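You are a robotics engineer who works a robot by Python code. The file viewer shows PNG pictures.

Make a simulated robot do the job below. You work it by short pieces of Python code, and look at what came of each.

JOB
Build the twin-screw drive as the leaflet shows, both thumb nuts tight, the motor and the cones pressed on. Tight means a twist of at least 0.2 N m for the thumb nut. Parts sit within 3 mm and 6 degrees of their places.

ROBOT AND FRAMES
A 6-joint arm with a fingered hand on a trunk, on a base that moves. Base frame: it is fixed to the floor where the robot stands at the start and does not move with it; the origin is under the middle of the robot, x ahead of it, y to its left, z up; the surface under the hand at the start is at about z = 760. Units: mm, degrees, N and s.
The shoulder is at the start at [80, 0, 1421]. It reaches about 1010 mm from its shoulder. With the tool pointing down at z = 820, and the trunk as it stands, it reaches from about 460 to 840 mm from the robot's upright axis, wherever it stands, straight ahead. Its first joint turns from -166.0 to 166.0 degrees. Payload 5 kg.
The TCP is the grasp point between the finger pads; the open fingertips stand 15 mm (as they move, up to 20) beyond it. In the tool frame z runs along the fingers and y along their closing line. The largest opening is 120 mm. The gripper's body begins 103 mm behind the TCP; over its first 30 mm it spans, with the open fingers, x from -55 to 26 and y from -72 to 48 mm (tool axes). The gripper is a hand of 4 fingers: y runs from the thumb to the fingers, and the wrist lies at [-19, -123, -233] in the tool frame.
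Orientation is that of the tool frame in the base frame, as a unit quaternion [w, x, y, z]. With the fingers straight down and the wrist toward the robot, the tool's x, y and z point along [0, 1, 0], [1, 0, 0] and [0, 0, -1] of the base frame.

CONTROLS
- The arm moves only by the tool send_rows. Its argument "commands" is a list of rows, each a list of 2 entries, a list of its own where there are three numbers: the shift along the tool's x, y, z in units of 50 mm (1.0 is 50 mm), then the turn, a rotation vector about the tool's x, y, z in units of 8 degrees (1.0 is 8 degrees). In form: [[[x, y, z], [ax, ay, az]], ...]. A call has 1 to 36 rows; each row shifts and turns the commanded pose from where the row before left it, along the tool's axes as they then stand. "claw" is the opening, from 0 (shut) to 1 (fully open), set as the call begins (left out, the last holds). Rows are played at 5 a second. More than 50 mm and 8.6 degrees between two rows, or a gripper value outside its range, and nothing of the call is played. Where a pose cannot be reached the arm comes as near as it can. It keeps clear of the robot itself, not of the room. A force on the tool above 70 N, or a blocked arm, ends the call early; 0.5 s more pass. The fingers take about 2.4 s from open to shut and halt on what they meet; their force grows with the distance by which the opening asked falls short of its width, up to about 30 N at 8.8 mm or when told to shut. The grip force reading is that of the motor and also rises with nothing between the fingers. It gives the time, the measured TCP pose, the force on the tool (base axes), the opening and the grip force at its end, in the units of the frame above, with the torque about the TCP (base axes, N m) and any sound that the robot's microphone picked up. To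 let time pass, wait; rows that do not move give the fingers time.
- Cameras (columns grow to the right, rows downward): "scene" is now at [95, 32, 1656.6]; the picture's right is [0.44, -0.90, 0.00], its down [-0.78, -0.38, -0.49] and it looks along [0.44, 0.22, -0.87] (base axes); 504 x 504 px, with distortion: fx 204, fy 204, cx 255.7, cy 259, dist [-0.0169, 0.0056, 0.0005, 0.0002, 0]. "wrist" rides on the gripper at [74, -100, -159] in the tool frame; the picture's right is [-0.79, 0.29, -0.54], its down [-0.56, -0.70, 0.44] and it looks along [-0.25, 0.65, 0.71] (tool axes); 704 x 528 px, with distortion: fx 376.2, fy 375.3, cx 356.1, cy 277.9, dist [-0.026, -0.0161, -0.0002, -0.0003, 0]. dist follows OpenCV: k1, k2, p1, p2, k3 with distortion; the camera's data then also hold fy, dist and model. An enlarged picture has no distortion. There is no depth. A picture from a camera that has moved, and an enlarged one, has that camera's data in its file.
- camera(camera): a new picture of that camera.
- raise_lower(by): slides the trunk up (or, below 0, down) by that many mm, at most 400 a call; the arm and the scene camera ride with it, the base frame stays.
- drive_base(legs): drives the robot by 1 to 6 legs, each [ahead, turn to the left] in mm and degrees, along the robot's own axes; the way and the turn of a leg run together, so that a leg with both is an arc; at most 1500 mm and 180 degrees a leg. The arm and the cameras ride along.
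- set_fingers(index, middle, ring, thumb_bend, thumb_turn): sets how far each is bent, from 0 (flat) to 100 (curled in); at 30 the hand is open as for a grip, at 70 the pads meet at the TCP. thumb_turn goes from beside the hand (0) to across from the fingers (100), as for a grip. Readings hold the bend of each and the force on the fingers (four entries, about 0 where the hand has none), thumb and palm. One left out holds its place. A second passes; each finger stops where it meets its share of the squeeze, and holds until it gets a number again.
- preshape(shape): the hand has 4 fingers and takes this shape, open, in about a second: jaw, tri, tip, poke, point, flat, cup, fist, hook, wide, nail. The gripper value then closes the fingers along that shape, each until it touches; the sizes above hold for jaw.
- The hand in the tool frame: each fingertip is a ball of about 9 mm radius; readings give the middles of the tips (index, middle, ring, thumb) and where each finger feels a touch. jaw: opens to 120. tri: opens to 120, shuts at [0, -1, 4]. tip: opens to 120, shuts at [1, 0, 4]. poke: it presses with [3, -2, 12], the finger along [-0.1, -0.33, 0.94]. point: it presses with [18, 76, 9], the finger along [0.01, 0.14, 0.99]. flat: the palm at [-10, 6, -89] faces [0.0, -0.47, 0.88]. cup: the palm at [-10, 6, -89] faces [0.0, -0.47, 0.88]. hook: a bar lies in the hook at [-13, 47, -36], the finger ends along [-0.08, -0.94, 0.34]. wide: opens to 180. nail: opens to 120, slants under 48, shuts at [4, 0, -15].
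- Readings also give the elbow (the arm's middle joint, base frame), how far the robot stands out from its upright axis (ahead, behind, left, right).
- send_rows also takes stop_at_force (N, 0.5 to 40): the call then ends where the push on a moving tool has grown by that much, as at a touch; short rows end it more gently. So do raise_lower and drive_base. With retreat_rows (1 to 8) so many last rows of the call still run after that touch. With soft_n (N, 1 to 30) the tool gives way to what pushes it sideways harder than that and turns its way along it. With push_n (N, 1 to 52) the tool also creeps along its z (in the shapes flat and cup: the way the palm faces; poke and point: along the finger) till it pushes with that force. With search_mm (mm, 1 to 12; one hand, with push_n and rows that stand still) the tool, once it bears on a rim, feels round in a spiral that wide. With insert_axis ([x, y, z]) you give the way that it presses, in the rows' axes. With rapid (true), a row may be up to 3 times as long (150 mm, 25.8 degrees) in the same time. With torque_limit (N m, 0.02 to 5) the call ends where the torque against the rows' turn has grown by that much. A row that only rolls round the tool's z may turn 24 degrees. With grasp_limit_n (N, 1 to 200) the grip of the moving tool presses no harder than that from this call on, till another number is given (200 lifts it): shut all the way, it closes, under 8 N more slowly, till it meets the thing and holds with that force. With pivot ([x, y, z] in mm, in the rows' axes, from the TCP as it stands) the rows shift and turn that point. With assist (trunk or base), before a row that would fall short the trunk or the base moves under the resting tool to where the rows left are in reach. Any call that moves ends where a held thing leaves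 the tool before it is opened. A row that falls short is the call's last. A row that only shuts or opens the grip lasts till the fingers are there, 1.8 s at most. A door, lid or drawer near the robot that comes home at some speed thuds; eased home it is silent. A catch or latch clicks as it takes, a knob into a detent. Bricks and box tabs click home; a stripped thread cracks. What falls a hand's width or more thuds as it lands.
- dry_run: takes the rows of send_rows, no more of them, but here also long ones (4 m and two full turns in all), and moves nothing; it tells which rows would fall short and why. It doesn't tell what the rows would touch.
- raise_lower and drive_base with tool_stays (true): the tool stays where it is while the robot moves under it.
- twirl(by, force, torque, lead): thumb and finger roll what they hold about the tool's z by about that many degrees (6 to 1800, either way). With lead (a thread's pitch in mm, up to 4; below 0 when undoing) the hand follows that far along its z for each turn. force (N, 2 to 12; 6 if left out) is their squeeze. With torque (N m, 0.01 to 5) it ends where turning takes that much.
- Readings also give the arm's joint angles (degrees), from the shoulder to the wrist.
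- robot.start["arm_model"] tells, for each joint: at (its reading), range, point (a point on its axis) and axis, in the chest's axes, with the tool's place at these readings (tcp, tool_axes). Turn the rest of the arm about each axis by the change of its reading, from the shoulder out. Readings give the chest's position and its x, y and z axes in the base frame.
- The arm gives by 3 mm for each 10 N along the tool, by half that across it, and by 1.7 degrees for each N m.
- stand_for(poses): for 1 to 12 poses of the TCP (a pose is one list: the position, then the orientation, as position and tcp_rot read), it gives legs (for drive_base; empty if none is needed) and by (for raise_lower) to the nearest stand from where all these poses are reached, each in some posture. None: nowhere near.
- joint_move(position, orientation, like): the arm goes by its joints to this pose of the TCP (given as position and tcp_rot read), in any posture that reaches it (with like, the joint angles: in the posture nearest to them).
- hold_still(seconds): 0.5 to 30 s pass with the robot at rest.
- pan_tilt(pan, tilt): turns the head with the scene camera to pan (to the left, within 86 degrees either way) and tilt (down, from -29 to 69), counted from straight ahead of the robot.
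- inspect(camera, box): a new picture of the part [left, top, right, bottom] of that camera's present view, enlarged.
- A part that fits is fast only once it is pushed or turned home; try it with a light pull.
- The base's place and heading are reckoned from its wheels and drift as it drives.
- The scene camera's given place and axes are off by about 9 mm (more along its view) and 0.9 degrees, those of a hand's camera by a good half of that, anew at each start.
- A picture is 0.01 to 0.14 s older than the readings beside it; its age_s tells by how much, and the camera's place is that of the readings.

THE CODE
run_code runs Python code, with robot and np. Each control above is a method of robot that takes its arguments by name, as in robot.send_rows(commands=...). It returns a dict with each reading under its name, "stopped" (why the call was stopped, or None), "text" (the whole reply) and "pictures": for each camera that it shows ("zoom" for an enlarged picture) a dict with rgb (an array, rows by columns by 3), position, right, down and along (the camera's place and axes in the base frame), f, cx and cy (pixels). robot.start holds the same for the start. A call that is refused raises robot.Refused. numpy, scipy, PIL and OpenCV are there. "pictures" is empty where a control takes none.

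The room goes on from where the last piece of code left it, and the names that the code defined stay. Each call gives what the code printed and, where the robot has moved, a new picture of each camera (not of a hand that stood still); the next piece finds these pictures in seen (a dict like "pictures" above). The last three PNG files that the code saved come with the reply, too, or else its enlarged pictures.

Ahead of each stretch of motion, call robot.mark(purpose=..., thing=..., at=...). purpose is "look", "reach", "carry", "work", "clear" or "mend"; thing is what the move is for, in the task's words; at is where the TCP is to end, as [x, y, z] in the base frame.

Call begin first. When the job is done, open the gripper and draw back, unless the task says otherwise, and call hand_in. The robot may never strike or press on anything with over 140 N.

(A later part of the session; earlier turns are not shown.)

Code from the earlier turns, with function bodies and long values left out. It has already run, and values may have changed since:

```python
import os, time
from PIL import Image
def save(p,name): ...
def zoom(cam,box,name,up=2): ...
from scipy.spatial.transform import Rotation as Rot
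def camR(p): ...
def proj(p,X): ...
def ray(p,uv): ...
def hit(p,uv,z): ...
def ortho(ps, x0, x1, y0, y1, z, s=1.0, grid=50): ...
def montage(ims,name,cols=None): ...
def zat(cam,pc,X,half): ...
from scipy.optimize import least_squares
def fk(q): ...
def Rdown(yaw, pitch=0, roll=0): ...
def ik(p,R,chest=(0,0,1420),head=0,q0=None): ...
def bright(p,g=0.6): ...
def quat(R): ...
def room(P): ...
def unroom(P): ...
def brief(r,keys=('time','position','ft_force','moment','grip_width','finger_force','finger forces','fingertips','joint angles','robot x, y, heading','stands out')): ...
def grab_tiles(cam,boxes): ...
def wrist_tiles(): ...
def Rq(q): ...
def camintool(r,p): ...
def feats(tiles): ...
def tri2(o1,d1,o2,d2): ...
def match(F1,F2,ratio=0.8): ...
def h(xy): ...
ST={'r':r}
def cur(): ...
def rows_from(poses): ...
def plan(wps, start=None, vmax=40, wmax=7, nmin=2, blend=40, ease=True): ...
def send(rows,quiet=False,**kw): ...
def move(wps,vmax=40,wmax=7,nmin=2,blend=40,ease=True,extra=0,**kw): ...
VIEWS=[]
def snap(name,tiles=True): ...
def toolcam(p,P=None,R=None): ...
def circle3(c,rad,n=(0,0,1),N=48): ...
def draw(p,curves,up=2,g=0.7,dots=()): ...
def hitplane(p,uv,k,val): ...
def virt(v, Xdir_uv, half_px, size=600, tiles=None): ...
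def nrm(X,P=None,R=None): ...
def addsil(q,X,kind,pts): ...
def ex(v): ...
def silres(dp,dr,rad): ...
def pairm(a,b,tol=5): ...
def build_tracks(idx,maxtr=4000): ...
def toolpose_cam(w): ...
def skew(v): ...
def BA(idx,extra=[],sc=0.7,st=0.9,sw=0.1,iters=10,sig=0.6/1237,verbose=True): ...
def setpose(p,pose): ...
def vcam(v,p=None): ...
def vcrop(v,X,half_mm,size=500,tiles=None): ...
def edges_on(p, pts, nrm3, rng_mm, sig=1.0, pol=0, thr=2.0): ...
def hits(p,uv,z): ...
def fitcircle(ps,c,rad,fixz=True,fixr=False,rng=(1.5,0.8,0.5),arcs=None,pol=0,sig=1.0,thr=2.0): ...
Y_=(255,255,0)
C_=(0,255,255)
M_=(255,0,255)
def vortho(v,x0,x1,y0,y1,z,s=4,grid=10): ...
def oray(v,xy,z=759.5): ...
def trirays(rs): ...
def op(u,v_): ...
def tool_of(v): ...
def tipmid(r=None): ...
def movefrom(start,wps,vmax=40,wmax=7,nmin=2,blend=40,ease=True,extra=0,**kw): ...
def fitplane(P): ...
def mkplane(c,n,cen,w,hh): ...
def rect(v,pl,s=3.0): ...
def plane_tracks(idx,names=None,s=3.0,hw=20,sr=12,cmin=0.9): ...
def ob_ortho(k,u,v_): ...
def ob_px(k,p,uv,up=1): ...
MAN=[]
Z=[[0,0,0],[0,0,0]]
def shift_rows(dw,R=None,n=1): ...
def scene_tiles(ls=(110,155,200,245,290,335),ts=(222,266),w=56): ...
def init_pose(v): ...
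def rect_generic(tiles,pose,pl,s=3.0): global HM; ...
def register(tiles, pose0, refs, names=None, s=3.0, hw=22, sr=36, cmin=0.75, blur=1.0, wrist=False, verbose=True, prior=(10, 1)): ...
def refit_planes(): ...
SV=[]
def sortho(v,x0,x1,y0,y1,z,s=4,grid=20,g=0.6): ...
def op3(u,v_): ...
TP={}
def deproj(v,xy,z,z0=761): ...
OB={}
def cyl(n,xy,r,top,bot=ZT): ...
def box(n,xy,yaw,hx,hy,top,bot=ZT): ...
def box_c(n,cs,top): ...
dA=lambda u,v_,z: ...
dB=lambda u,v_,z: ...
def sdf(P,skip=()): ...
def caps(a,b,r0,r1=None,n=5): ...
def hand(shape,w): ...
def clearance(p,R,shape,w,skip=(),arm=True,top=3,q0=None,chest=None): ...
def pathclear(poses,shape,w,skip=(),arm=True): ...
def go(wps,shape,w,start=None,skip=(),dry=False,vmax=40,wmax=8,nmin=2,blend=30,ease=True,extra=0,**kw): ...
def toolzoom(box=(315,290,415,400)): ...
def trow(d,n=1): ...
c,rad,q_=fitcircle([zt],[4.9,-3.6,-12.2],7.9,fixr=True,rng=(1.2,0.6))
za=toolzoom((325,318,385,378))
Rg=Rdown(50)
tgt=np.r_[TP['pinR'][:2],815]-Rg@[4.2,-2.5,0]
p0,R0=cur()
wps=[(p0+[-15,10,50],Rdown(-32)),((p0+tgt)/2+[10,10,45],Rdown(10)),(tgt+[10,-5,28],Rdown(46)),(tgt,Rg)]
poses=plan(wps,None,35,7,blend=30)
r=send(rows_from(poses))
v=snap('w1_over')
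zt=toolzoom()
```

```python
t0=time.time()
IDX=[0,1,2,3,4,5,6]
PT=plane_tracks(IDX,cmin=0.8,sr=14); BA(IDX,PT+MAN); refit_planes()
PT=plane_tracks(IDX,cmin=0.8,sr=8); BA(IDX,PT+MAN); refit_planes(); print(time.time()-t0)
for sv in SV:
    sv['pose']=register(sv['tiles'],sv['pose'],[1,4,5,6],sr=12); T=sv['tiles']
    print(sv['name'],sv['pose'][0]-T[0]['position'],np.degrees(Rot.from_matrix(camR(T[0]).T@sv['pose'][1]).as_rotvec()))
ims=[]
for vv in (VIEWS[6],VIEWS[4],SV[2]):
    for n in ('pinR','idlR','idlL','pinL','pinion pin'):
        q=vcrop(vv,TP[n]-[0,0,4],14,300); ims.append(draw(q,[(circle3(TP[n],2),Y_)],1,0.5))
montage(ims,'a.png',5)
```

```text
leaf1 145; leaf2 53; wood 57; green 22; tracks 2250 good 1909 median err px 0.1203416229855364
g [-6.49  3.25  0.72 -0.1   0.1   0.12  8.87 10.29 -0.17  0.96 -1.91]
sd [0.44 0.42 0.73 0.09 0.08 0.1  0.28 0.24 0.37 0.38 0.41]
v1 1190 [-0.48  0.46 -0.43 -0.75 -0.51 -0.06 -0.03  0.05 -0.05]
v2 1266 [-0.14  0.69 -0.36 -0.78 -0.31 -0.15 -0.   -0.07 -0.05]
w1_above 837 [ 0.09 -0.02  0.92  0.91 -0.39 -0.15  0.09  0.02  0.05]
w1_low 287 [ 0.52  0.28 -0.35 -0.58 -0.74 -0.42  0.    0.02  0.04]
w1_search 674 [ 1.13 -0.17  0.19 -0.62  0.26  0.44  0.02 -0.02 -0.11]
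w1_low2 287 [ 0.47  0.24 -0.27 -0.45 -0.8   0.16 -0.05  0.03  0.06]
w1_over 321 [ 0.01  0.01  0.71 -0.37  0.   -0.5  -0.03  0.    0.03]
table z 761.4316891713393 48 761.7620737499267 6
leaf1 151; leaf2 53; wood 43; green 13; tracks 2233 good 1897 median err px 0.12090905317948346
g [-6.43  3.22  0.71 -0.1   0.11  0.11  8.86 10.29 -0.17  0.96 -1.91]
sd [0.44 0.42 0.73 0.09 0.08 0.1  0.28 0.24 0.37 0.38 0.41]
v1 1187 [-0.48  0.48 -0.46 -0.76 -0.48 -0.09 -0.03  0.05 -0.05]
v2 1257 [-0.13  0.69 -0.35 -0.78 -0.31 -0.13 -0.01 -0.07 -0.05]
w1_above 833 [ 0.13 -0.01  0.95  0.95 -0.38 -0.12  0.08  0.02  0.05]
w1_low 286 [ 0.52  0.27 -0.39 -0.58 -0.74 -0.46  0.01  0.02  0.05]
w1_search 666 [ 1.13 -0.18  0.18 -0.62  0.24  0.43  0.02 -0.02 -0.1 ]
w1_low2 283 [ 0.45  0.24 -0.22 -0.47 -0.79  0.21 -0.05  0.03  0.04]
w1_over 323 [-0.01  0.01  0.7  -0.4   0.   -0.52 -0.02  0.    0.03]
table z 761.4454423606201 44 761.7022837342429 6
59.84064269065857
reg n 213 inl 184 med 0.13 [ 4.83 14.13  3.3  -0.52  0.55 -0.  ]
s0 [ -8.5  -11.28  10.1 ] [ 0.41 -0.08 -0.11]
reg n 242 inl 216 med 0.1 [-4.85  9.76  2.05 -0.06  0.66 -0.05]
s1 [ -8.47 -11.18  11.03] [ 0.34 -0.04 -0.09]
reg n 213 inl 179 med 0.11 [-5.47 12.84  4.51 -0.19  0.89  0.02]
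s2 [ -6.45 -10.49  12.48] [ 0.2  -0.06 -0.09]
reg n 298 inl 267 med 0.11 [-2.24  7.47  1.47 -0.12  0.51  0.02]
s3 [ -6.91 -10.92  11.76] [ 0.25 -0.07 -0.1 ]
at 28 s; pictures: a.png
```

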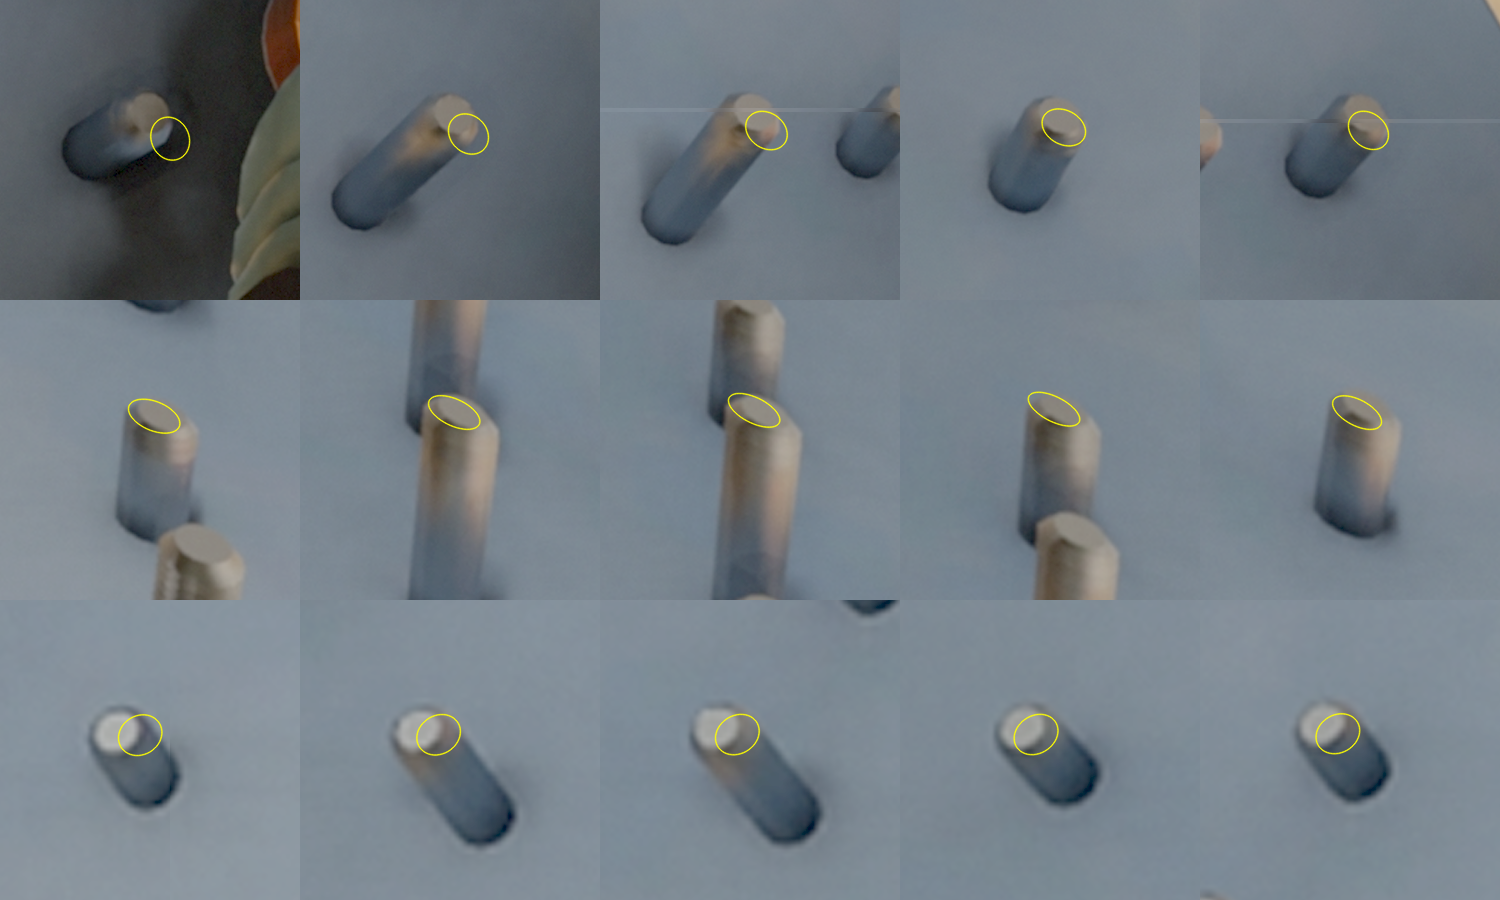

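```python
px={0:[(149,112),(152,114),(151,113),(158,114),(162,111)],1:[(156,116),(156,111),(154,110),(155,113),(161,114)],2:[(116,132),(116,130),(114,127),(124,126),(123,123)]}
PIN={}
for k,n in enumerate(('pinR','idlR','idlL','pinL','pinion pin')):
    rs=[]
    for j,vv in enumerate((VIEWS[6],VIEWS[4],SV[2])):
        q=vcrop(vv,TP[n]-[0,0,4],14,300); rs.append((q['position'],ray(q,px[j][k])))
    PIN[n],e=trirays(rs); print(n,PIN[n],e)
for a,b in (('pinR','idlR'),('idlR','idlL'),('idlL','pinL'),('idlL','pinion pin'),('pinR','pinL')): d=PIN[a]-PIN[b]; print(a,b,np.linalg.norm(d[:2]),np.degrees(np.arctan2(d[1],d[0])))
za=toolzoom((325,318,385,378)); Image.fromarray(draw(za,[],2,0.5)).save('a.png')
p_,R_=tool_of(VIEWS[6]); print(p_,R_.T@(PIN['pinR']-p_), np.degrees(Rot.from_matrix(R_@Rdown(50).T).as_rotvec()))
```

```text
pinR [375.51 351.76 790.  ] [0.22, 0.27, 0.07]
idlR [366.13 382.33 800.13] [0.09, 0.19, 0.17]
idlL [357.85 408.93 800.28] [0.14, 0.36, 0.4]
pinL [348.82 439.57 789.98] [0.23, 0.5, 0.3]
pinion pin [381.25 416.36 788.29] [0.3, 0.46, 0.17]
pinR idlR 31.969869366713894 -72.94692874800866
idlR idlL 27.86355995074839 -72.71277750701073
idlL pinL 31.940913752688395 -73.57124866159512
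idlL pinion pin 24.54545606595093 -162.3970610231101
pinR pinL 91.7725129485218 -73.09312393270228
[381.5  347.   816.98] [ 7.56 -0.3  27.01] [ 0.29 -0.    0.06]
at 28 s; pictures: a.png
```

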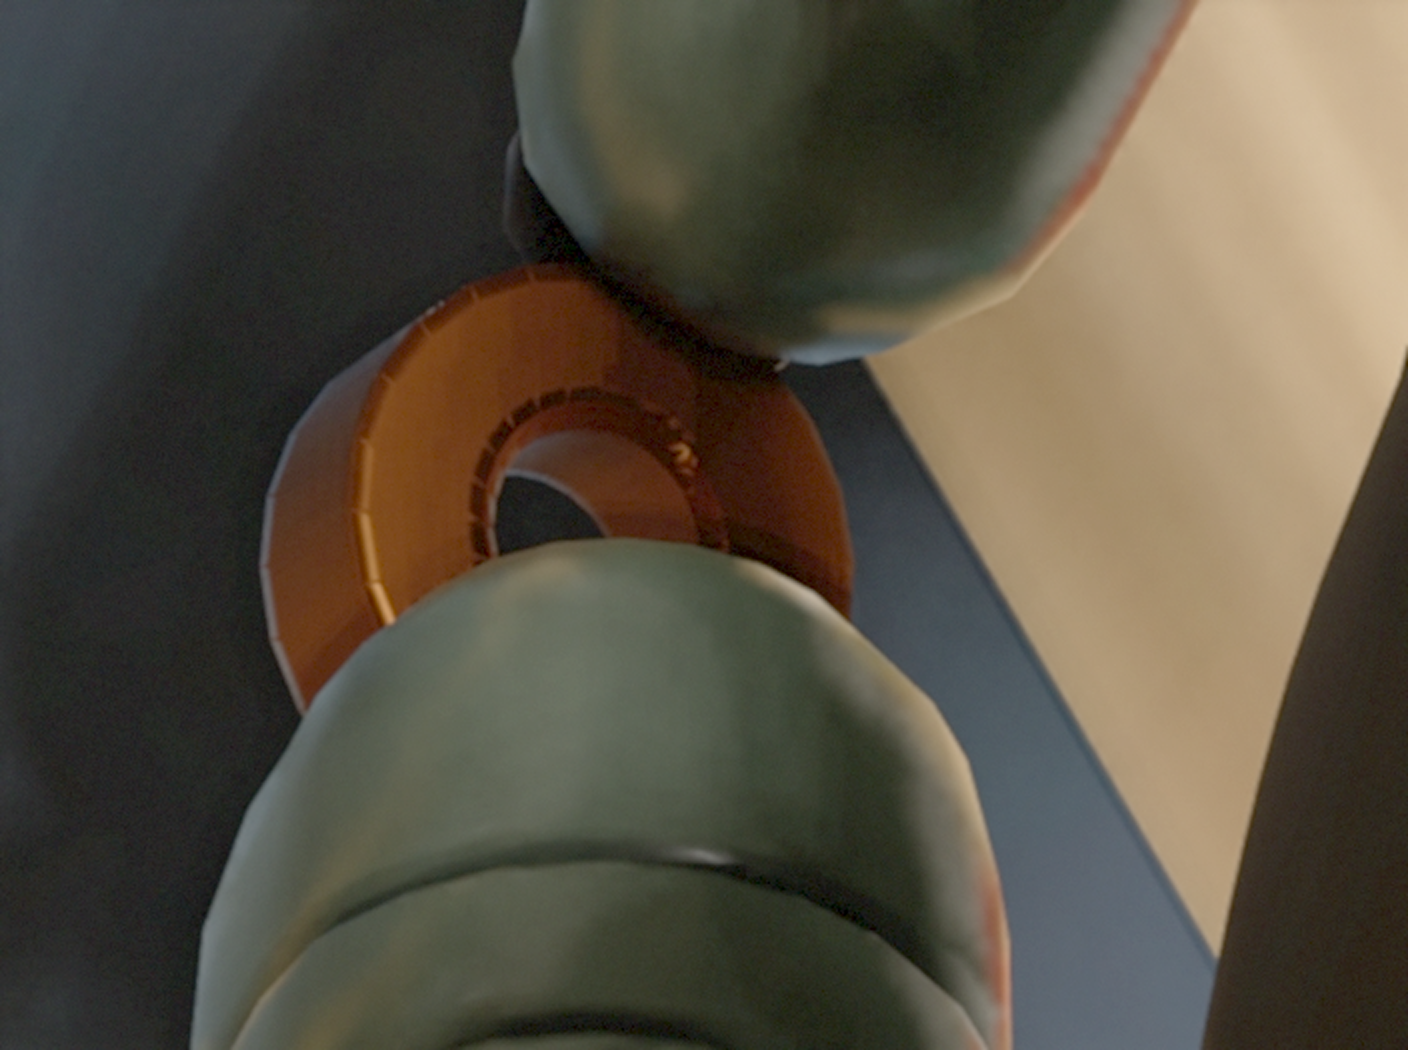

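```python
def fitpart(p,arcs,c0,up=2,prior=None,tilt_sd=8,freer=None):
    # arcs: list of (pts, radius, depth along the axis); returns centre of the top face and axis (tool frame)
    o=np.asarray(p['position'])
    def f(v):
        n=np.array([np.tan(np.radians(v[3])),np.tan(np.radians(v[4])),1]); n/=np.linalg.norm(n); out=[]
        for k,(pts,rad,dz) in enumerate(arcs):
            d=h(((np.array(pts,float)+.5)/up-.5-[p['cx'],p['cy']])/p['f'])@camR(p).T; c=v[:3]+dz*n
            X=o+d*(((c-o)@n)/(d@n))[:,None]; out.append((np.linalg.norm(X-c,axis=1)-rad-v[5+k])/0.08)
        pr=[(v[k]-m)/s for k,m,s in (prior or [])]
        return np.r_[np.concatenate(out),pr,v[3:5]/tilt_sd,v[5:]/np.array(freer or [0.05]*len(arcs))]
    s=least_squares(f,np.r_[c0,0,0,np.zeros(len(arcs))]); sd=np.sqrt(np.diag(np.linalg.inv(s.jac.T@s.jac)))
    print('fit',s.x,'sd',sd[:5],'rms',np.sqrt(np.mean(s.fun**2)).round(2)); n=np.array([np.tan(np.radians(s.x[3])),np.tan(np.radians(s.x[4])),1]); return s.x[:3],n/np.linalg.norm(n)
arcs=[([(790,385),(815,425),(840,485),(854,550),(851,610),(470,282),(420,320),(380,375),(357,440),(351,513),(360,585),(380,627),(528,265)],8,0.4),
      ([(328,385),(290,433),(269,495),(262,565),(272,640),(300,710)],8,5.6),
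      ([(510,470),(545,476),(580,500),(608,537)],3.3,5.3),
      ([(472,540),(475,475),(497,425),(530,400),(580,387),(630,397),(680,435),(715,490),(730,545)],4.2,0)]
c,n=fitpart(za,arcs,[4.2,-2.8,-11],prior=[(1,-2.85,0.5)],freer=[.05,.05,.3,.3]); print(c,n,'bottom',c+6*n)
c2,n2=fitpart(za,arcs,[4.2,-2.8,-11],prior=[],freer=[.02,.02,.3,.3])
```

```text
fit [  4.45  -2.8  -11.04  -4.16   3.6   -0.09   0.04  -0.01  -0.13] sd [0.22 0.35 0.54 0.66 0.73] rms 1.65
[  4.45  -2.8  -11.04] [-0.07  0.06  1.  ] bottom [ 4.01 -2.42 -5.07]
fit [  4.37  -2.78 -10.95  -3.28   3.46  -0.02   0.01   0.05  -0.08] sd [0.22 0.36 0.55 0.53 0.72] rms 1.71
at 28 s; pictures: none, as the robot has not moved
```

```python
for n_,P in PIN.items(): cyl(n_,P,3,P[2])
def locate(v,refs,names=None):
    init_pose(v); v['pose']=register(v['tiles'],v['pose'],refs,names=names or ('leaf1','wood'),sr=10,wrist=True,cmin=0.85,prior=(1,0.15)); return tool_of(v)
def pin_overlay(v,names,name='b.png',extra=[]):
    ims=[]
    for n in names:
        q=vcrop(v,PIN[n]-[0,0,3],11,330); ims.append(draw(q,[(circle3(PIN[n],2),Y_),(circle3(np.r_[PIN[n][:2],ZP],3),C_)]+extra,1,0.5))
    montage(ims,name,min(len(ims),5))
ZP=778.2
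HOLD=np.array([4.1,-2.5,-5.05])
Rg=Rdown(50); tgt=PIN['pinR']+[0,0,4]-Rg@HOLD
r=movefrom(tool_of(VIEWS[6]),[(tgt+[0,0,8],Rg),(tgt,Rg)],vmax=10,blend=4)
v=snap('w1_near'); p_,R_=locate(v,[6]); print(p_,'pin in tool',R_.T@(PIN['pinR']-p_))
za=toolzoom((315,318,385,378)); pin=R_.T@(PIN['pinR']-p_)
Image.fromarray(draw(za,[(circle3(c+.4*n,8,n),Y_),(circle3(pin,2),C_),(circle3(pin+[0,0,11.8],3),C_)],1.5,0.5)).save('a.png')
pin_overlay(v,PIN)
```

```text
stopped: None | time=29.8 position=[380.5, 352.2, 787.6] ft_force=[-0.1, 0.0, -0.3] moment=[-0.02, -0.01, 0.02] grip_width=9.5 finger_force=5.1 finger forces=[3.7, 0.0, 0.0, 0.0, 3.9, 0.0] fingertips=[[4.8, 12.1, -15.2], [-11.0, -3.4, -67.2], [-32.4, -5.7, -75.5], [3.3, -17.4, -17.5]] joint angles=[-66.4, -12.7, 0.0, 130.8, -10.1, -82.4, 14.6] robot x, y, heading=[132.3, 2.3, -0.0] stands out=[321.0, 296.0, 409.0, 338.0]
reg n 92 inl 80 med 0.04 [ 0.28 -2.14  0.11  0.04 -0.03  0.03]
[380.15 351.15 788.71] pin in tool [ 3.94 -2.51 -1.31]
at 30 s; pictures: scene, wrist, a.png, b.png
```

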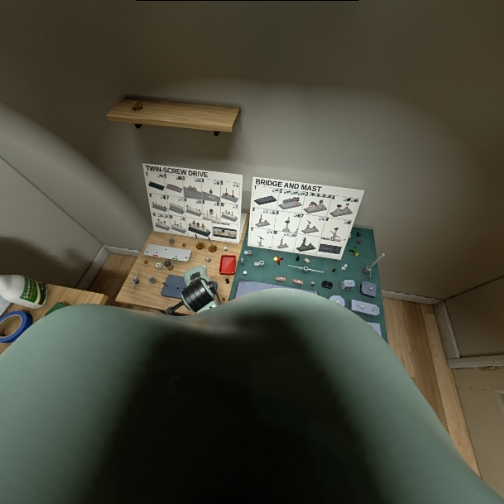

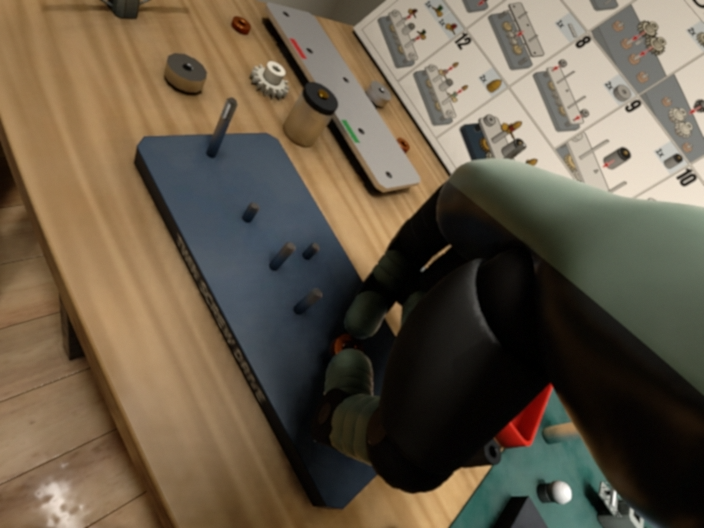

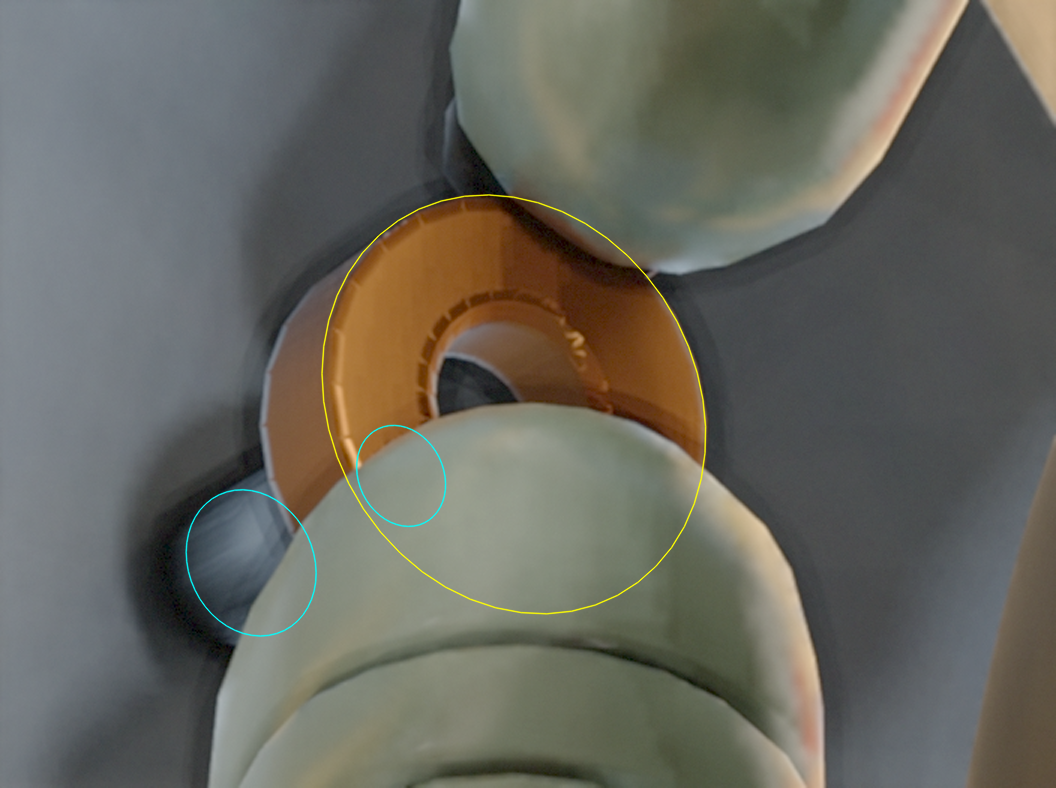

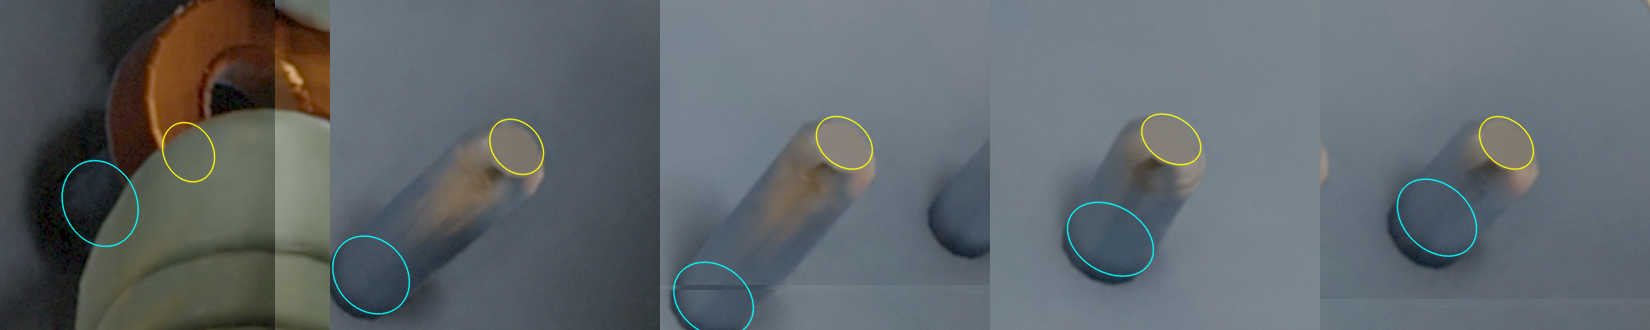

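```python
r=send(trow([0,0,16],5),stop_at_force=2.5)
za=toolzoom((315,300,405,378)); Image.fromarray(draw(za,[(circle3(c+.4*n,8,n),Y_)],1.5,0.5)).save('a.png')
```

```text
stopped: None | time=31.2 position=[380.8, 352.0, 772.4] ft_force=[-0.1, -0.6, -0.4] moment=[0.0, 0.0, 0.04] grip_width=9.5 finger_force=4.7 finger forces=[3.8, 0.0, 0.0, 0.0, 4.2, 0.0] fingertips=[[4.8, 12.1, -15.2], [-11.0, -3.4, -67.2], [-32.4, -5.7, -75.5], [3.3, -17.4, -17.5]] joint angles=[-66.3, -13.6, 0.0, 128.7, -10.2, -79.4, 15.1] robot x, y, heading=[132.3, 2.3, -0.0] stands out=[321.0, 296.0, 408.0, 338.0]
at 31 s; pictures: scene, wrist, a.png
```

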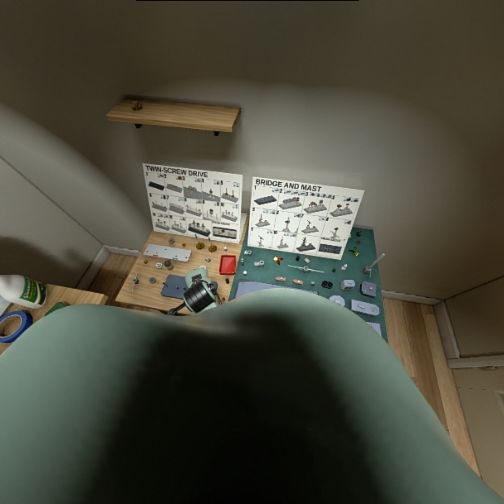

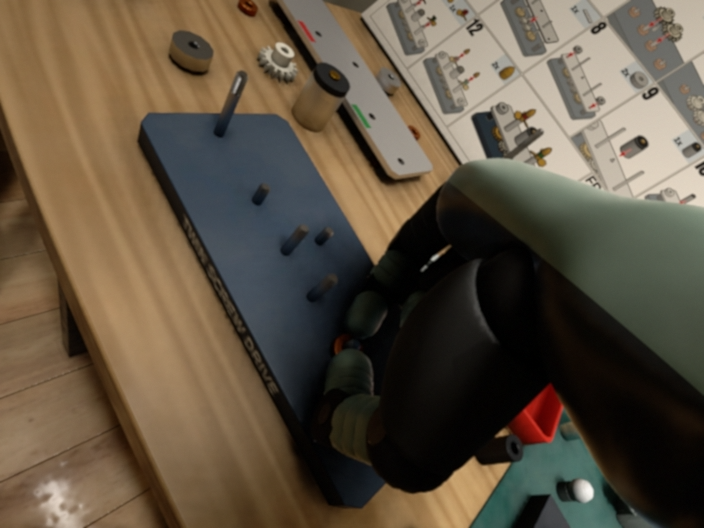

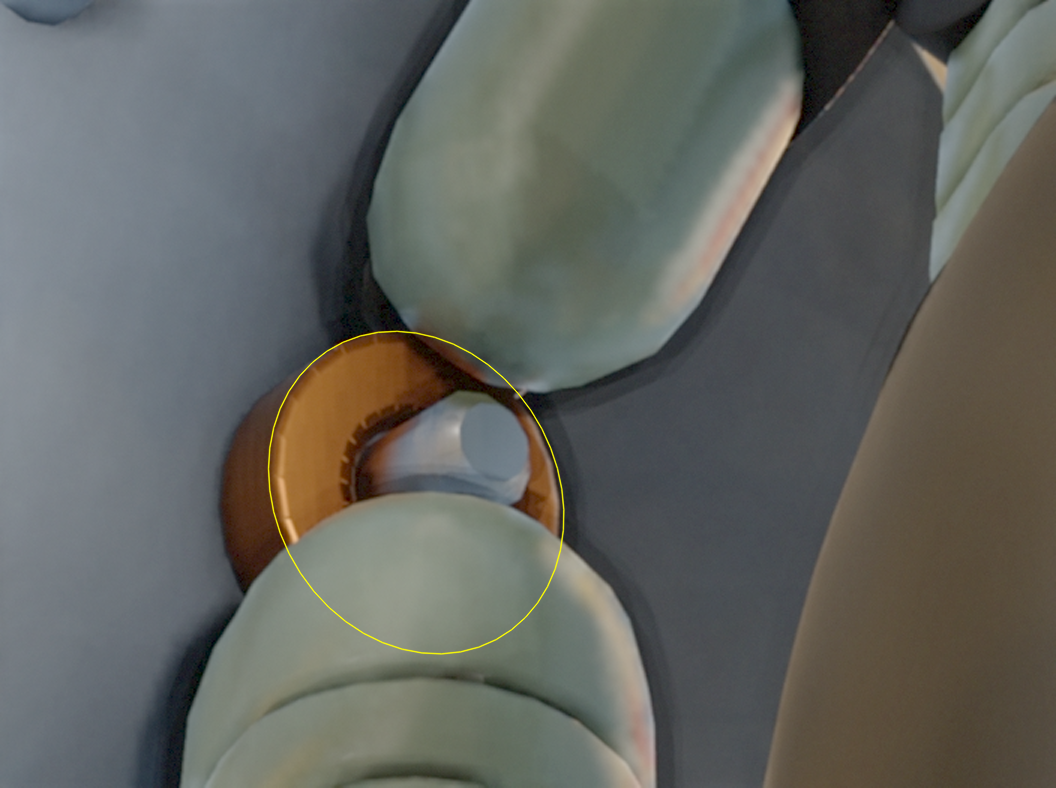

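```python
ZT=761.3
def meas(c,rad,vs,half=None,**kw):
    qs=[vcrop(x,c,half or rad*2.2,400) for x in vs]
    cc,rr,qq=fitcircle(qs,c,rad,rng=(3,1.5,0.7,0.4),**kw); print(cc,round(float(rr),2),qq)
    return cc,[draw(q,[(circle3(cc,rr),Y_)],1,0.6) for q in qs]
vs=[VIEWS[6],VIEWS[7],SV[3],SV[0]]
W2c,i1=meas([535.2,553.5,767.2],7.8,vs,fixr=True); W3c,i2=meas([387,651,767.2],7.8,vs,fixr=True)
N1,i3=meas([526.2,617,773.3],13,vs,fixr=False)
montage(i1+i2+i3,'a.png',4)
for nm,W in (('w2',W2c),('w3',W3c)):
  for yaw in range(0,151,10):
    R=Rdown(yaw); p=np.r_[W[:2],754.5]-R@[3.3,-1,0]; print(nm,yaw,*clearance(p,R,'nail',24,skip=(nm,)))
```

```text
[535.2  550.74 767.2 ] 7.8 (np.float64(0.14), 187)
[388.21 648.7  767.2 ] 7.8 (np.float64(0.16), 180)
[527.3  614.54 773.3 ] 12.7 (np.float64(0.12), 147)
w2 0 [('top', -11.4, 16), ('leaf1', -0.5, 9), ('shaftA', 6.5, 70)] q=[-69.  28.  74. -34. -87.  66.] err=0
w2 10 [('top', -12.4, 16), ('leaf1', -1.7, 9), ('shaftA', 9.6, 71)] q=[-68.  25.  78. -31. -82.  56.] err=0
w2 20 [('top', -12.5, 16), ('leaf1', -1.5, 9), ('shaftA', 13.7, 71)] q=[-66.  23.  81. -26. -78.  45.] err=0
w2 30 [('top', -11.8, 16), ('leaf1', 0.2, 9), ('shaftA', 14.2, 72)] q=[-64.  21.  84. -20. -74.  34.] err=0
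w2 40 [('top', -11.2, 17), ('leaf1', 3.2, 9), ('shaftA', 16.1, 72)] q=[-61.  20.  85. -13. -71.  22.] err=0
w2 50 [('top', -11.2, 17), ('leaf1', 7.6, 9), ('shaftA', 15.7, 73)] q=[-59.  20.  86.  -6. -69.   9.] err=0
w2 60 [('top', -10.3, 17), ('leaf1', 6.3, 54), ('shaftA', 16.5, 73)] q=[-57.  21.  85.   2. -69.  -3.] err=0
w2 70 [('top', -7.9, 18), ('leaf1', 5.6, 54), ('nut1', 12.7, 6)] q=[-54.  22.  83.  10. -69. -16.] err=0
w2 80 [('top', -4.0, 19), ('leaf1', 6.2, 54), ('nut1', 7.5, 6)] q=[-53.  23.  81.  17. -71. -28.] err=0
w2 90 [('top', 2.1, 19), ('nut1', 4.5, 6), ('leaf1', 8.1, 54)] q=[-51.  26.  77.  23. -74. -40.] err=0
w2 100 [('shaftA', 3.0, 25), ('nut1', 4.1, 6), ('shaftAg', 6.1, 19)] q=[-50.  28.  72.  28. -77. -51.] err=0
w2 110 [('shaftA', -0.1, 25), ('shaftAg', 4.8, 19), ('nut1', 6.5, 6)] q=[-49.  32.  67.  32. -80. -62.] err=0
w2 120 [('shaftA', 3.5, 25), ('shaftAg', 5.2, 19), ('top', 7.4, 6)] q=[-48.  35.  60.  35. -84. -72.] err=0
w2 130 [('top', 0.7, 6), ('shaftAg', 7.6, 19), ('shaftA', 11.3, 25)] q=[-48.  40.  52.  37. -87. -82.] err=0
w2 140 [('top', -4.8, 6), ('leaf1', 2.9, 93), ('shaftAg', 12.3, 19)] q=[-48.  45.  43.  37. -89. -93.] err=0
w2 150 [('top', -8.4, 5), ('leaf1', -7.7, 93), ('nut1', 15.1, 54)] q=[ -49.   52.   29.   36.  -89. -104.] err=0
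w3 0 [('top', -12.0, 3), ('yard1', -0.0, 18), ('idler1h', 18.7, 52)] q=[-85.  39.  54. -37. -89.  84.] err=0
w3 10 [('top', -12.0, 3), ('yard1', -7.7, 19), ('idler1h', 20.6, 49)] q=[-84.  35.  61. -35. -86.  74.] err=0
w3 20 [('yard1', -12.5, 19), ('top', -12.0, 3), ('yard1h', 22.4, 21)] q=[-83.  32.  67. -33. -81.  63.] err=0
w3 30 [('top', -12.0, 3), ('yard1', -11.2, 19), ('yard1h', 24.6, 21)] q=[-82.  29.  71. -29. -77.  52.] err=0
w3 40 [('top', -12.0, 3), ('yard1', -4.2, 18), ('yard1h', 29.6, 21)] q=[-80.  27.  75. -24. -73.  41.] err=0
w3 50 [('top', -10.4, 5), ('yard1', 3.2, 18), ('idler1', 23.9, 18)] q=[-78.  26.  77. -17. -70.  29.] err=0
w3 60 [('top', -5.4, 3), ('yard1', 10.6, 18), ('idler1', 17.1, 19)] q=[-76.  25.  78. -10. -67.  16.] err=0
w3 70 [('top', 0.4, 3), ('idler1', 10.5, 19), ('idler1h', 14.4, 19)] q=[-73.  25.  78.  -2. -66.   3.] err=0
w3 80 [('top', 3.4, 38), ('idler1', 5.9, 19), ('idler1h', 6.9, 19)] q=[-71.  26.  76.   6. -66. -10.] err=0
w3 90 [('idler1h', 1.4, 19), ('idler1', 3.9, 19), ('top', 4.1, 39)] q=[-69.  27.  74.  14. -67. -22.] err=0
w3 100 [('idler1h', 0.1, 19), ('idler1', 3.5, 18), ('top', 5.8, 38)] q=[-67.  30.  71.  20. -69. -35.] err=0
w3 110 [('idler1h', 3.5, 19), ('idler1', 4.5, 19), ('top', 7.9, 34)] q=[-66.  32.  66.  26. -72. -46.] err=0
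w3 120 [('top', 5.1, 19), ('idler1', 7.7, 19), ('idler1h', 10.1, 19)] q=[-65.  36.  60.  31. -75. -58.] err=0
w3 130 [('top', -1.8, 19), ('idler1', 13.3, 19), ('idler1h', 18.1, 19)] q=[-64.  40.  53.  34. -78. -69.] err=0
w3 140 [('top', -6.4, 18), ('idler1', 20.2, 18), ('yard1', 26.6, 0)] q=[-64.  45.  43.  36. -80. -80.] err=0
w3 150 [('top', -8.4, 17), ('yard1', 21.8, 2), ('idler1', 27.1, 18)] q=[-64.  52.  28.  38. -80. -93.] err=0
at 31 s; pictures: a.png
```

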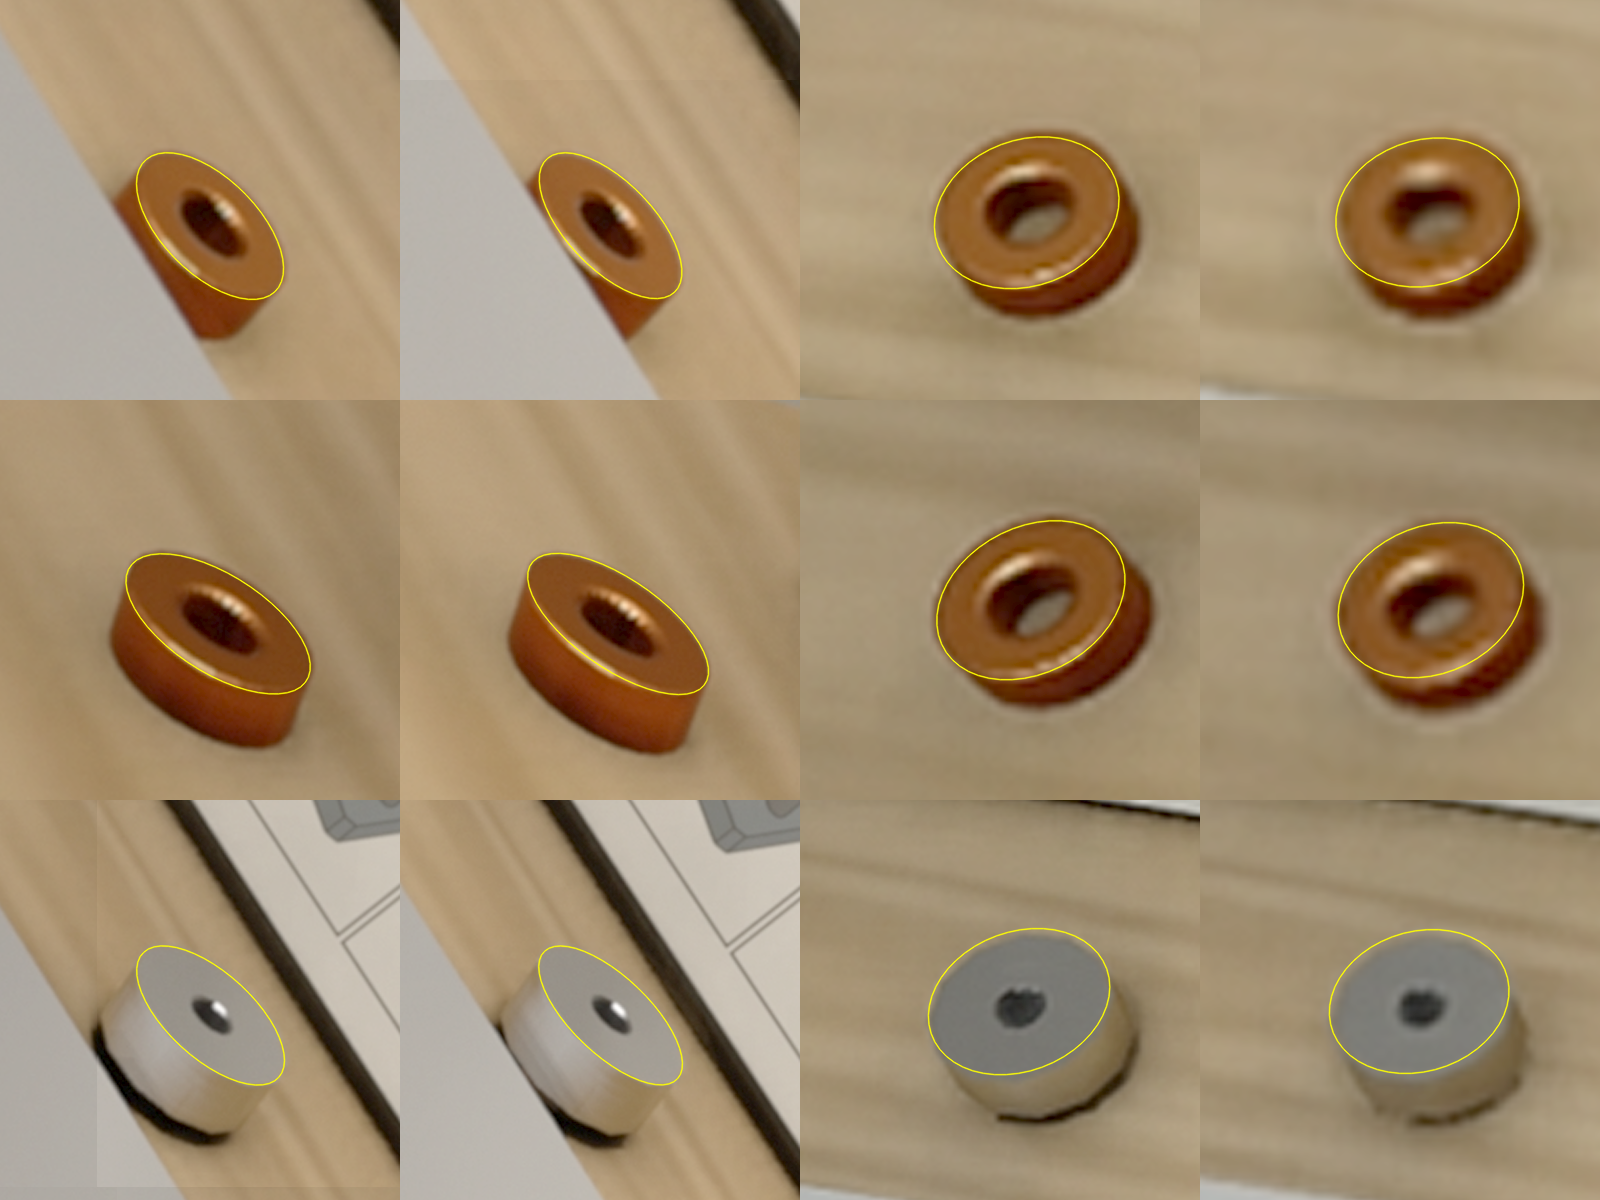

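```python
def grid_ortho(v,x0,x1,y0,y1,z,s=4,grid=20,g=0.7): return sortho(v,x0,x1,y0,y1,z,s,grid,g)
def outline(o):
    if o[0]=='c': return circle3(np.r_[o[1],o[3]],o[2])
    a=np.radians(o[2]); R=np.array([[np.cos(a),-np.sin(a)],[np.sin(a),np.cos(a)]]); return np.c_[o[1]+np.array([[1,1],[1,-1],[-1,-1],[-1,1],[1,1]])*[o[3],o[4]]@R.T,np.full(5,o[5])]
ims=[]
for vv,cen,hf in ((SV[3],[460,570,770],150),(VIEWS[6],[440,580,770],130)):
    q=vcrop(vv,cen,hf,1100); ims.append(draw(q,[(outline(o),Y_) for n_,o in OB.items() if np.linalg.norm(o[1]-cen[:2])<200],1,0.7))
montage(ims,'a.png',2)
```

```text
at 31 s; pictures: none, as the robot has not moved
```

View /workdir/runs/start0/a.png

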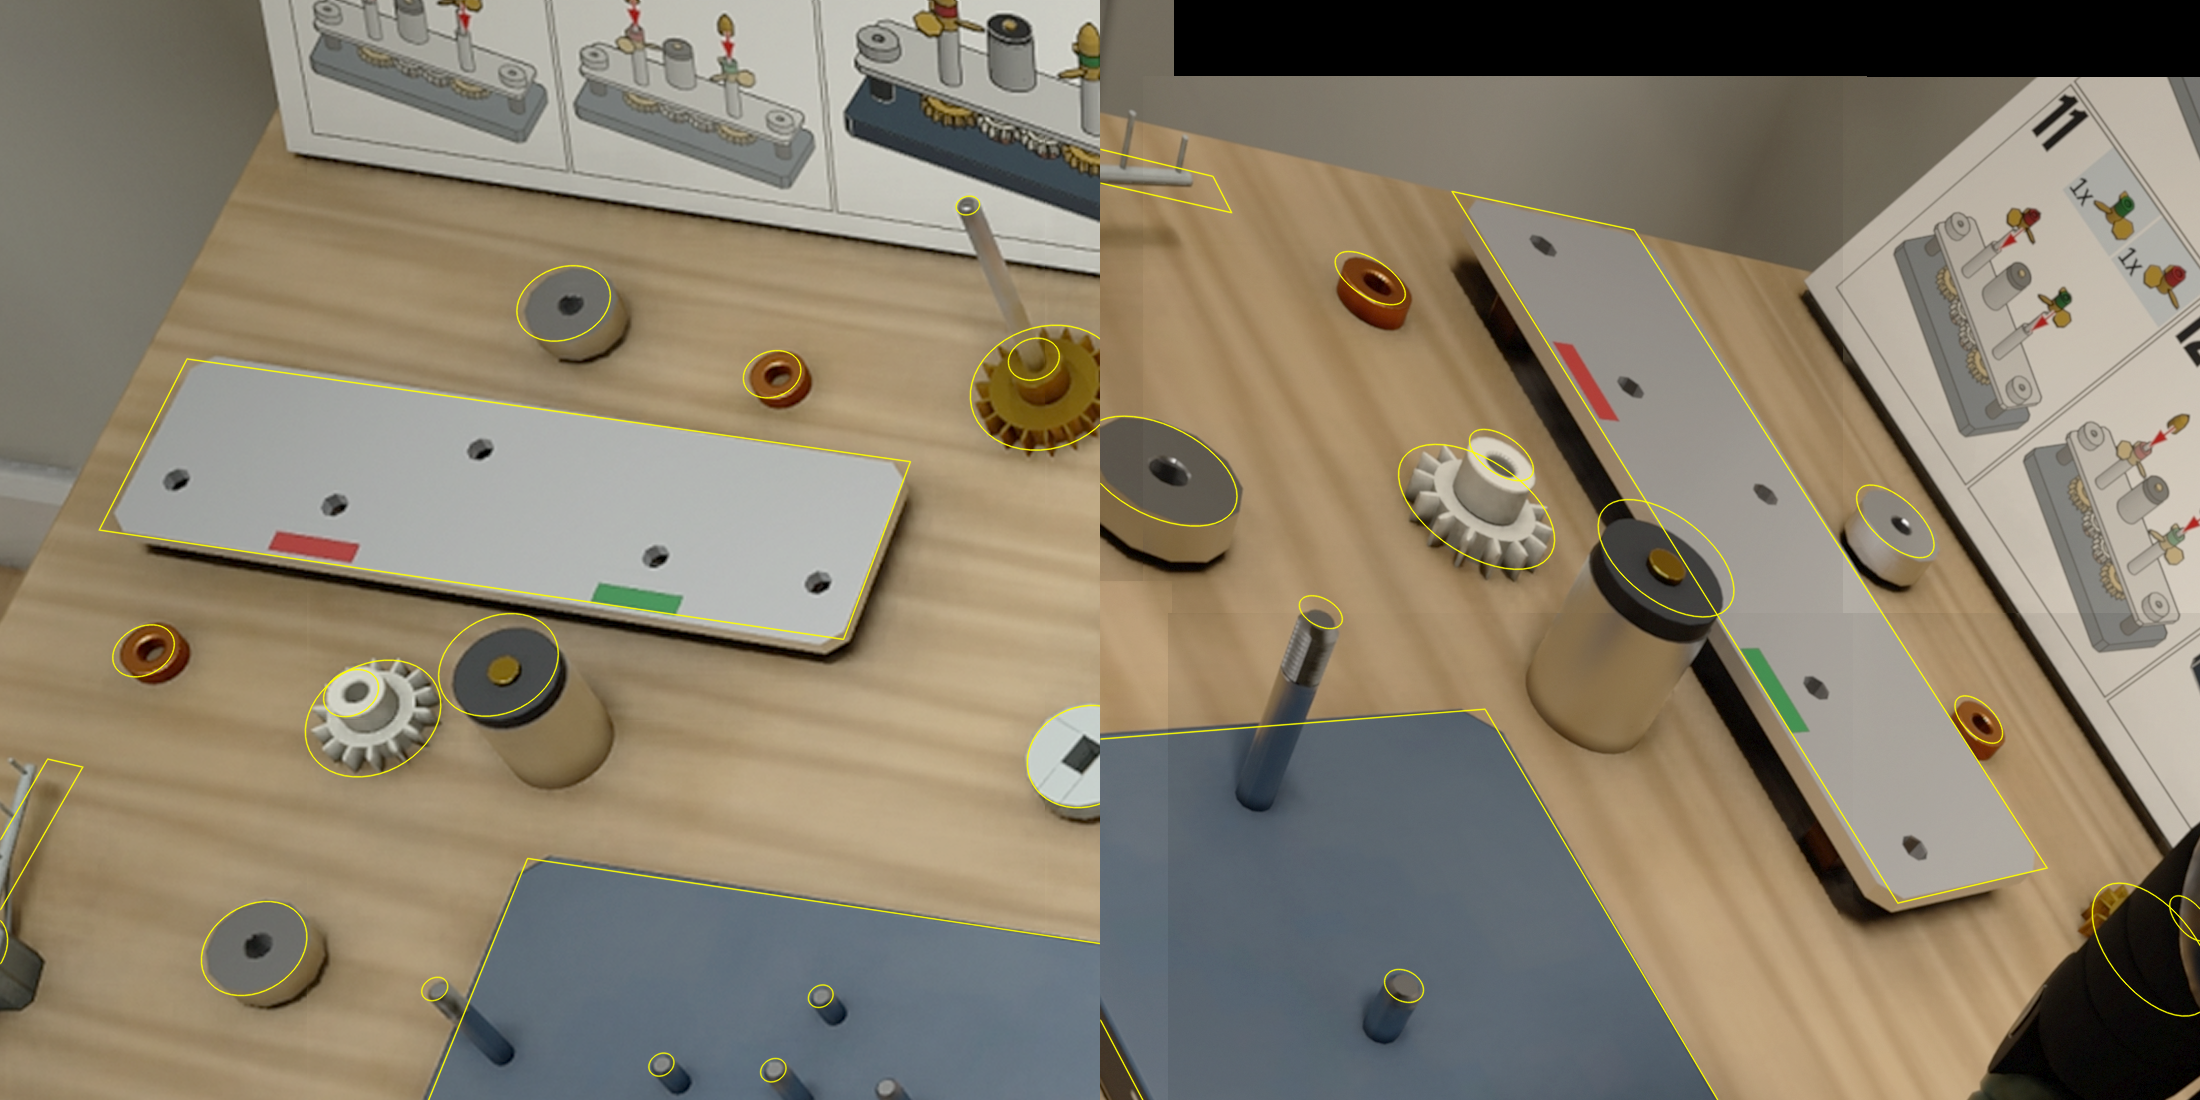

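```python
def shiftob(n,d,dz=0):
    o=list(OB[n]); o[1]=o[1]+np.array(d); o[3 if o[0]=='c' else 5]+=dz; OB[n]=tuple(o)
cyl('w2',W2c,8,767.3); cyl('w3',W3c,8,767.3); cyl('nut1',N1,13,773.3)
shiftob('top',[1,-1]); shiftob('nut2',[1,-1.5]); shiftob('idler1',[1,-1]); shiftob('idler1h',[1,-1],-1); shiftob('motor',[0,-0.5],-2); shiftob('base',[0.5,1],-1.4)
cyl('w1',PIN['pinR'],8,783.6)
for yaw in (88,91,94,97,120,123):
    R=Rdown(yaw); p=np.r_[W2c[:2],754.5]-R@[3.3,-1,0]; print(yaw,*clearance(p,R,'nail',23,skip=('w2',)))
Rg=Rdown(94); tgt=np.r_[W2c[:2],772]-Rg@[3.3,-1,0]
pS=tool_of(VIEWS[7]); pS=(pS[0]-[0,0,16],pS[1])
wps=[(pS[0]+[0,0,55],pS[1]),(tgt+[-70,-20,100],Rdown(85)),(tgt+[-8,0,45],Rg),(tgt,Rg)]
poses=plan(wps,pS,40,8,blend=30); pathclear(poses[2:],'nail',24,skip=('w2',))
for p,R in poses: print(p.round(0),clearance(p,R,'nail',24,('w2','w1','pinR','base'),False,1)[0])
```

```text
88 [('top', 0.2, 19), ('nut1', 3.6, 6), ('leaf1', 7.6, 54)] q=[-51.  25.  78.  22. -73. -38.] err=0
91 [('top', 2.3, 19), ('nut1', 3.1, 6), ('leaf1', 8.3, 54)] q=[-51.  26.  77.  24. -74. -41.] err=0
94 [('nut1', 2.8, 6), ('top', 4.5, 19), ('shaftA', 7.2, 25)] q=[-50.  27.  75.  26. -75. -44.] err=0
97 [('nut1', 2.8, 6), ('shaftA', 4.9, 25), ('top', 6.8, 19)] q=[-50.  28.  74.  27. -76. -48.] err=0
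120 [('shaftA', 3.5, 25), ('shaftAg', 5.4, 19), ('top', 6.8, 6)] q=[-48.  35.  60.  35. -84. -72.] err=0
123 [('top', 4.8, 6), ('shaftA', 5.5, 25), ('shaftAg', 5.9, 19)] q=[-48.  37.  58.  36. -85. -75.] err=0
rows 10 worst (('shaftA', 7.2, 25), array([538., 552., 772.])) ikerr 0.0 q5 min -92.0 q3 max 134.0 max dq 9.0
[380. 351. 773.] [('postR', 13.9, 47)]
[380. 351. 788.] [('idlR', 16.0, 0)]
[381. 354. 816.] [('postR', 29.7, 16)]
[393. 377. 834.] [('idlR', 45.0, 15)]
[409. 411. 842.] [('idlR', 55.0, 15)]
[426. 445. 851.] [('pinion pin', 74.7, 15)]
[442. 478. 859.] [('motor', 71.6, 0)]
[459. 512. 867.] [('motor', 77.2, 0)]
[480. 535. 860.] [('shaftA', 78.2, 49)]
[508. 545. 837.] [('shaftA', 47.1, 19)]
[530. 551. 809.] [('shaftA', 20.7, 22)]
[536. 552. 785.] [('shaftA', 9.2, 25)]
[538. 552. 772.] [('shaftA', 7.2, 25)]
at 31 s; pictures: none, as the robot has not moved
```

```python
Rg=Rdown(95); tgt=np.r_[W2c[:2],772]-Rg@[3.3,-1,0]
robot.mark(purpose='clear',thing='first washer',at=[380,351,828])
r=send([Z,Z]+trow([0,0,-8],1),claw=24/120)
zt=toolzoom((300,300,400,378))
pS=(pS[0]+[0,0,8],pS[1])
robot.mark(purpose='reach',thing='second washer',at=[float(tgt[0]),float(tgt[1]),754])
wps=[(pS[0]+[0,0,50],pS[1]),(tgt+[-60,-15,90],Rdown(90)),(tgt+[-3,2,65],Rg),(tgt,Rg)]
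r=go(wps,'nail',24,start=pS,skip=('w2','w1','pinR','base'),vmax=32,blend=25)
v=snap('w2_hover'); p_,R_=locate(v,[6,7,4]); print(p_, R_.T@(W2c-p_), tipmid())
zt2=toolzoom(); c=R_.T@(W2c-p_)
montage([draw(zt,[],1,0.5),draw(zt2,[(circle3(c,8),Y_)],1,0.5)],'a.png')
```

```text
stopped: None | time=33.0 position=[380.6, 351.5, 779.2] ft_force=[0.1, 0.3, -0.1] moment=[0.0, -0.03, 0.02] grip_width=24.6 finger_force=0.0 finger forces=[0.0, 0.0, 0.0, 0.0, 0.0, 0.1] fingertips=[[4.2, 21.3, -15.3], [-11.4, -4.9, -56.0], [-32.5, -7.2, -64.9], [3.0, -21.5, -16.5]] joint angles=[-66.3, -13.2, 0.0, 129.8, -10.1, -80.9, 14.8] robot x, y, heading=[132.3, 2.3, -0.0] stands out=[321.0, 296.0, 414.0, 338.0]
rows 15 worst (('shaftA', 6.4, 25), array([538., 552., 772.])) ikerr 0.0 q5 min -92.0 q3 max 134.0 max dq 7.0
stopped: None | time=36.5 position=[539.7, 552.2, 770.3] ft_force=[0.1, 0.1, 1.1] moment=[-0.01, -0.03, 0.03] grip_width=24.6 finger_force=0.0 finger forces=[0.0, 0.0, 0.1, 0.0, 0.1, 0.1] fingertips=[[4.2, 21.3, -15.3], [-11.4, -4.9, -56.0], [-32.5, -7.2, -64.9], [3.0, -21.5, -16.5]] joint angles=[-49.9, 27.5, 0.0, 76.8, 25.8, -77.7, -44.5] robot x, y, heading=[132.3, 2.3, -0.0] stands out=[498.0, 296.0, 621.0, 338.0]
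reg n 5 inl 3 med 0.05 [-1.95  0.27 -0.4   0.06 -0.03 -0.04]
[537.56 552.01 770.16] [ 2.46 -1.04  2.97] [  3.6  -0.1 -15.9]
at 36 s; pictures: scene, wrist, a.png
```

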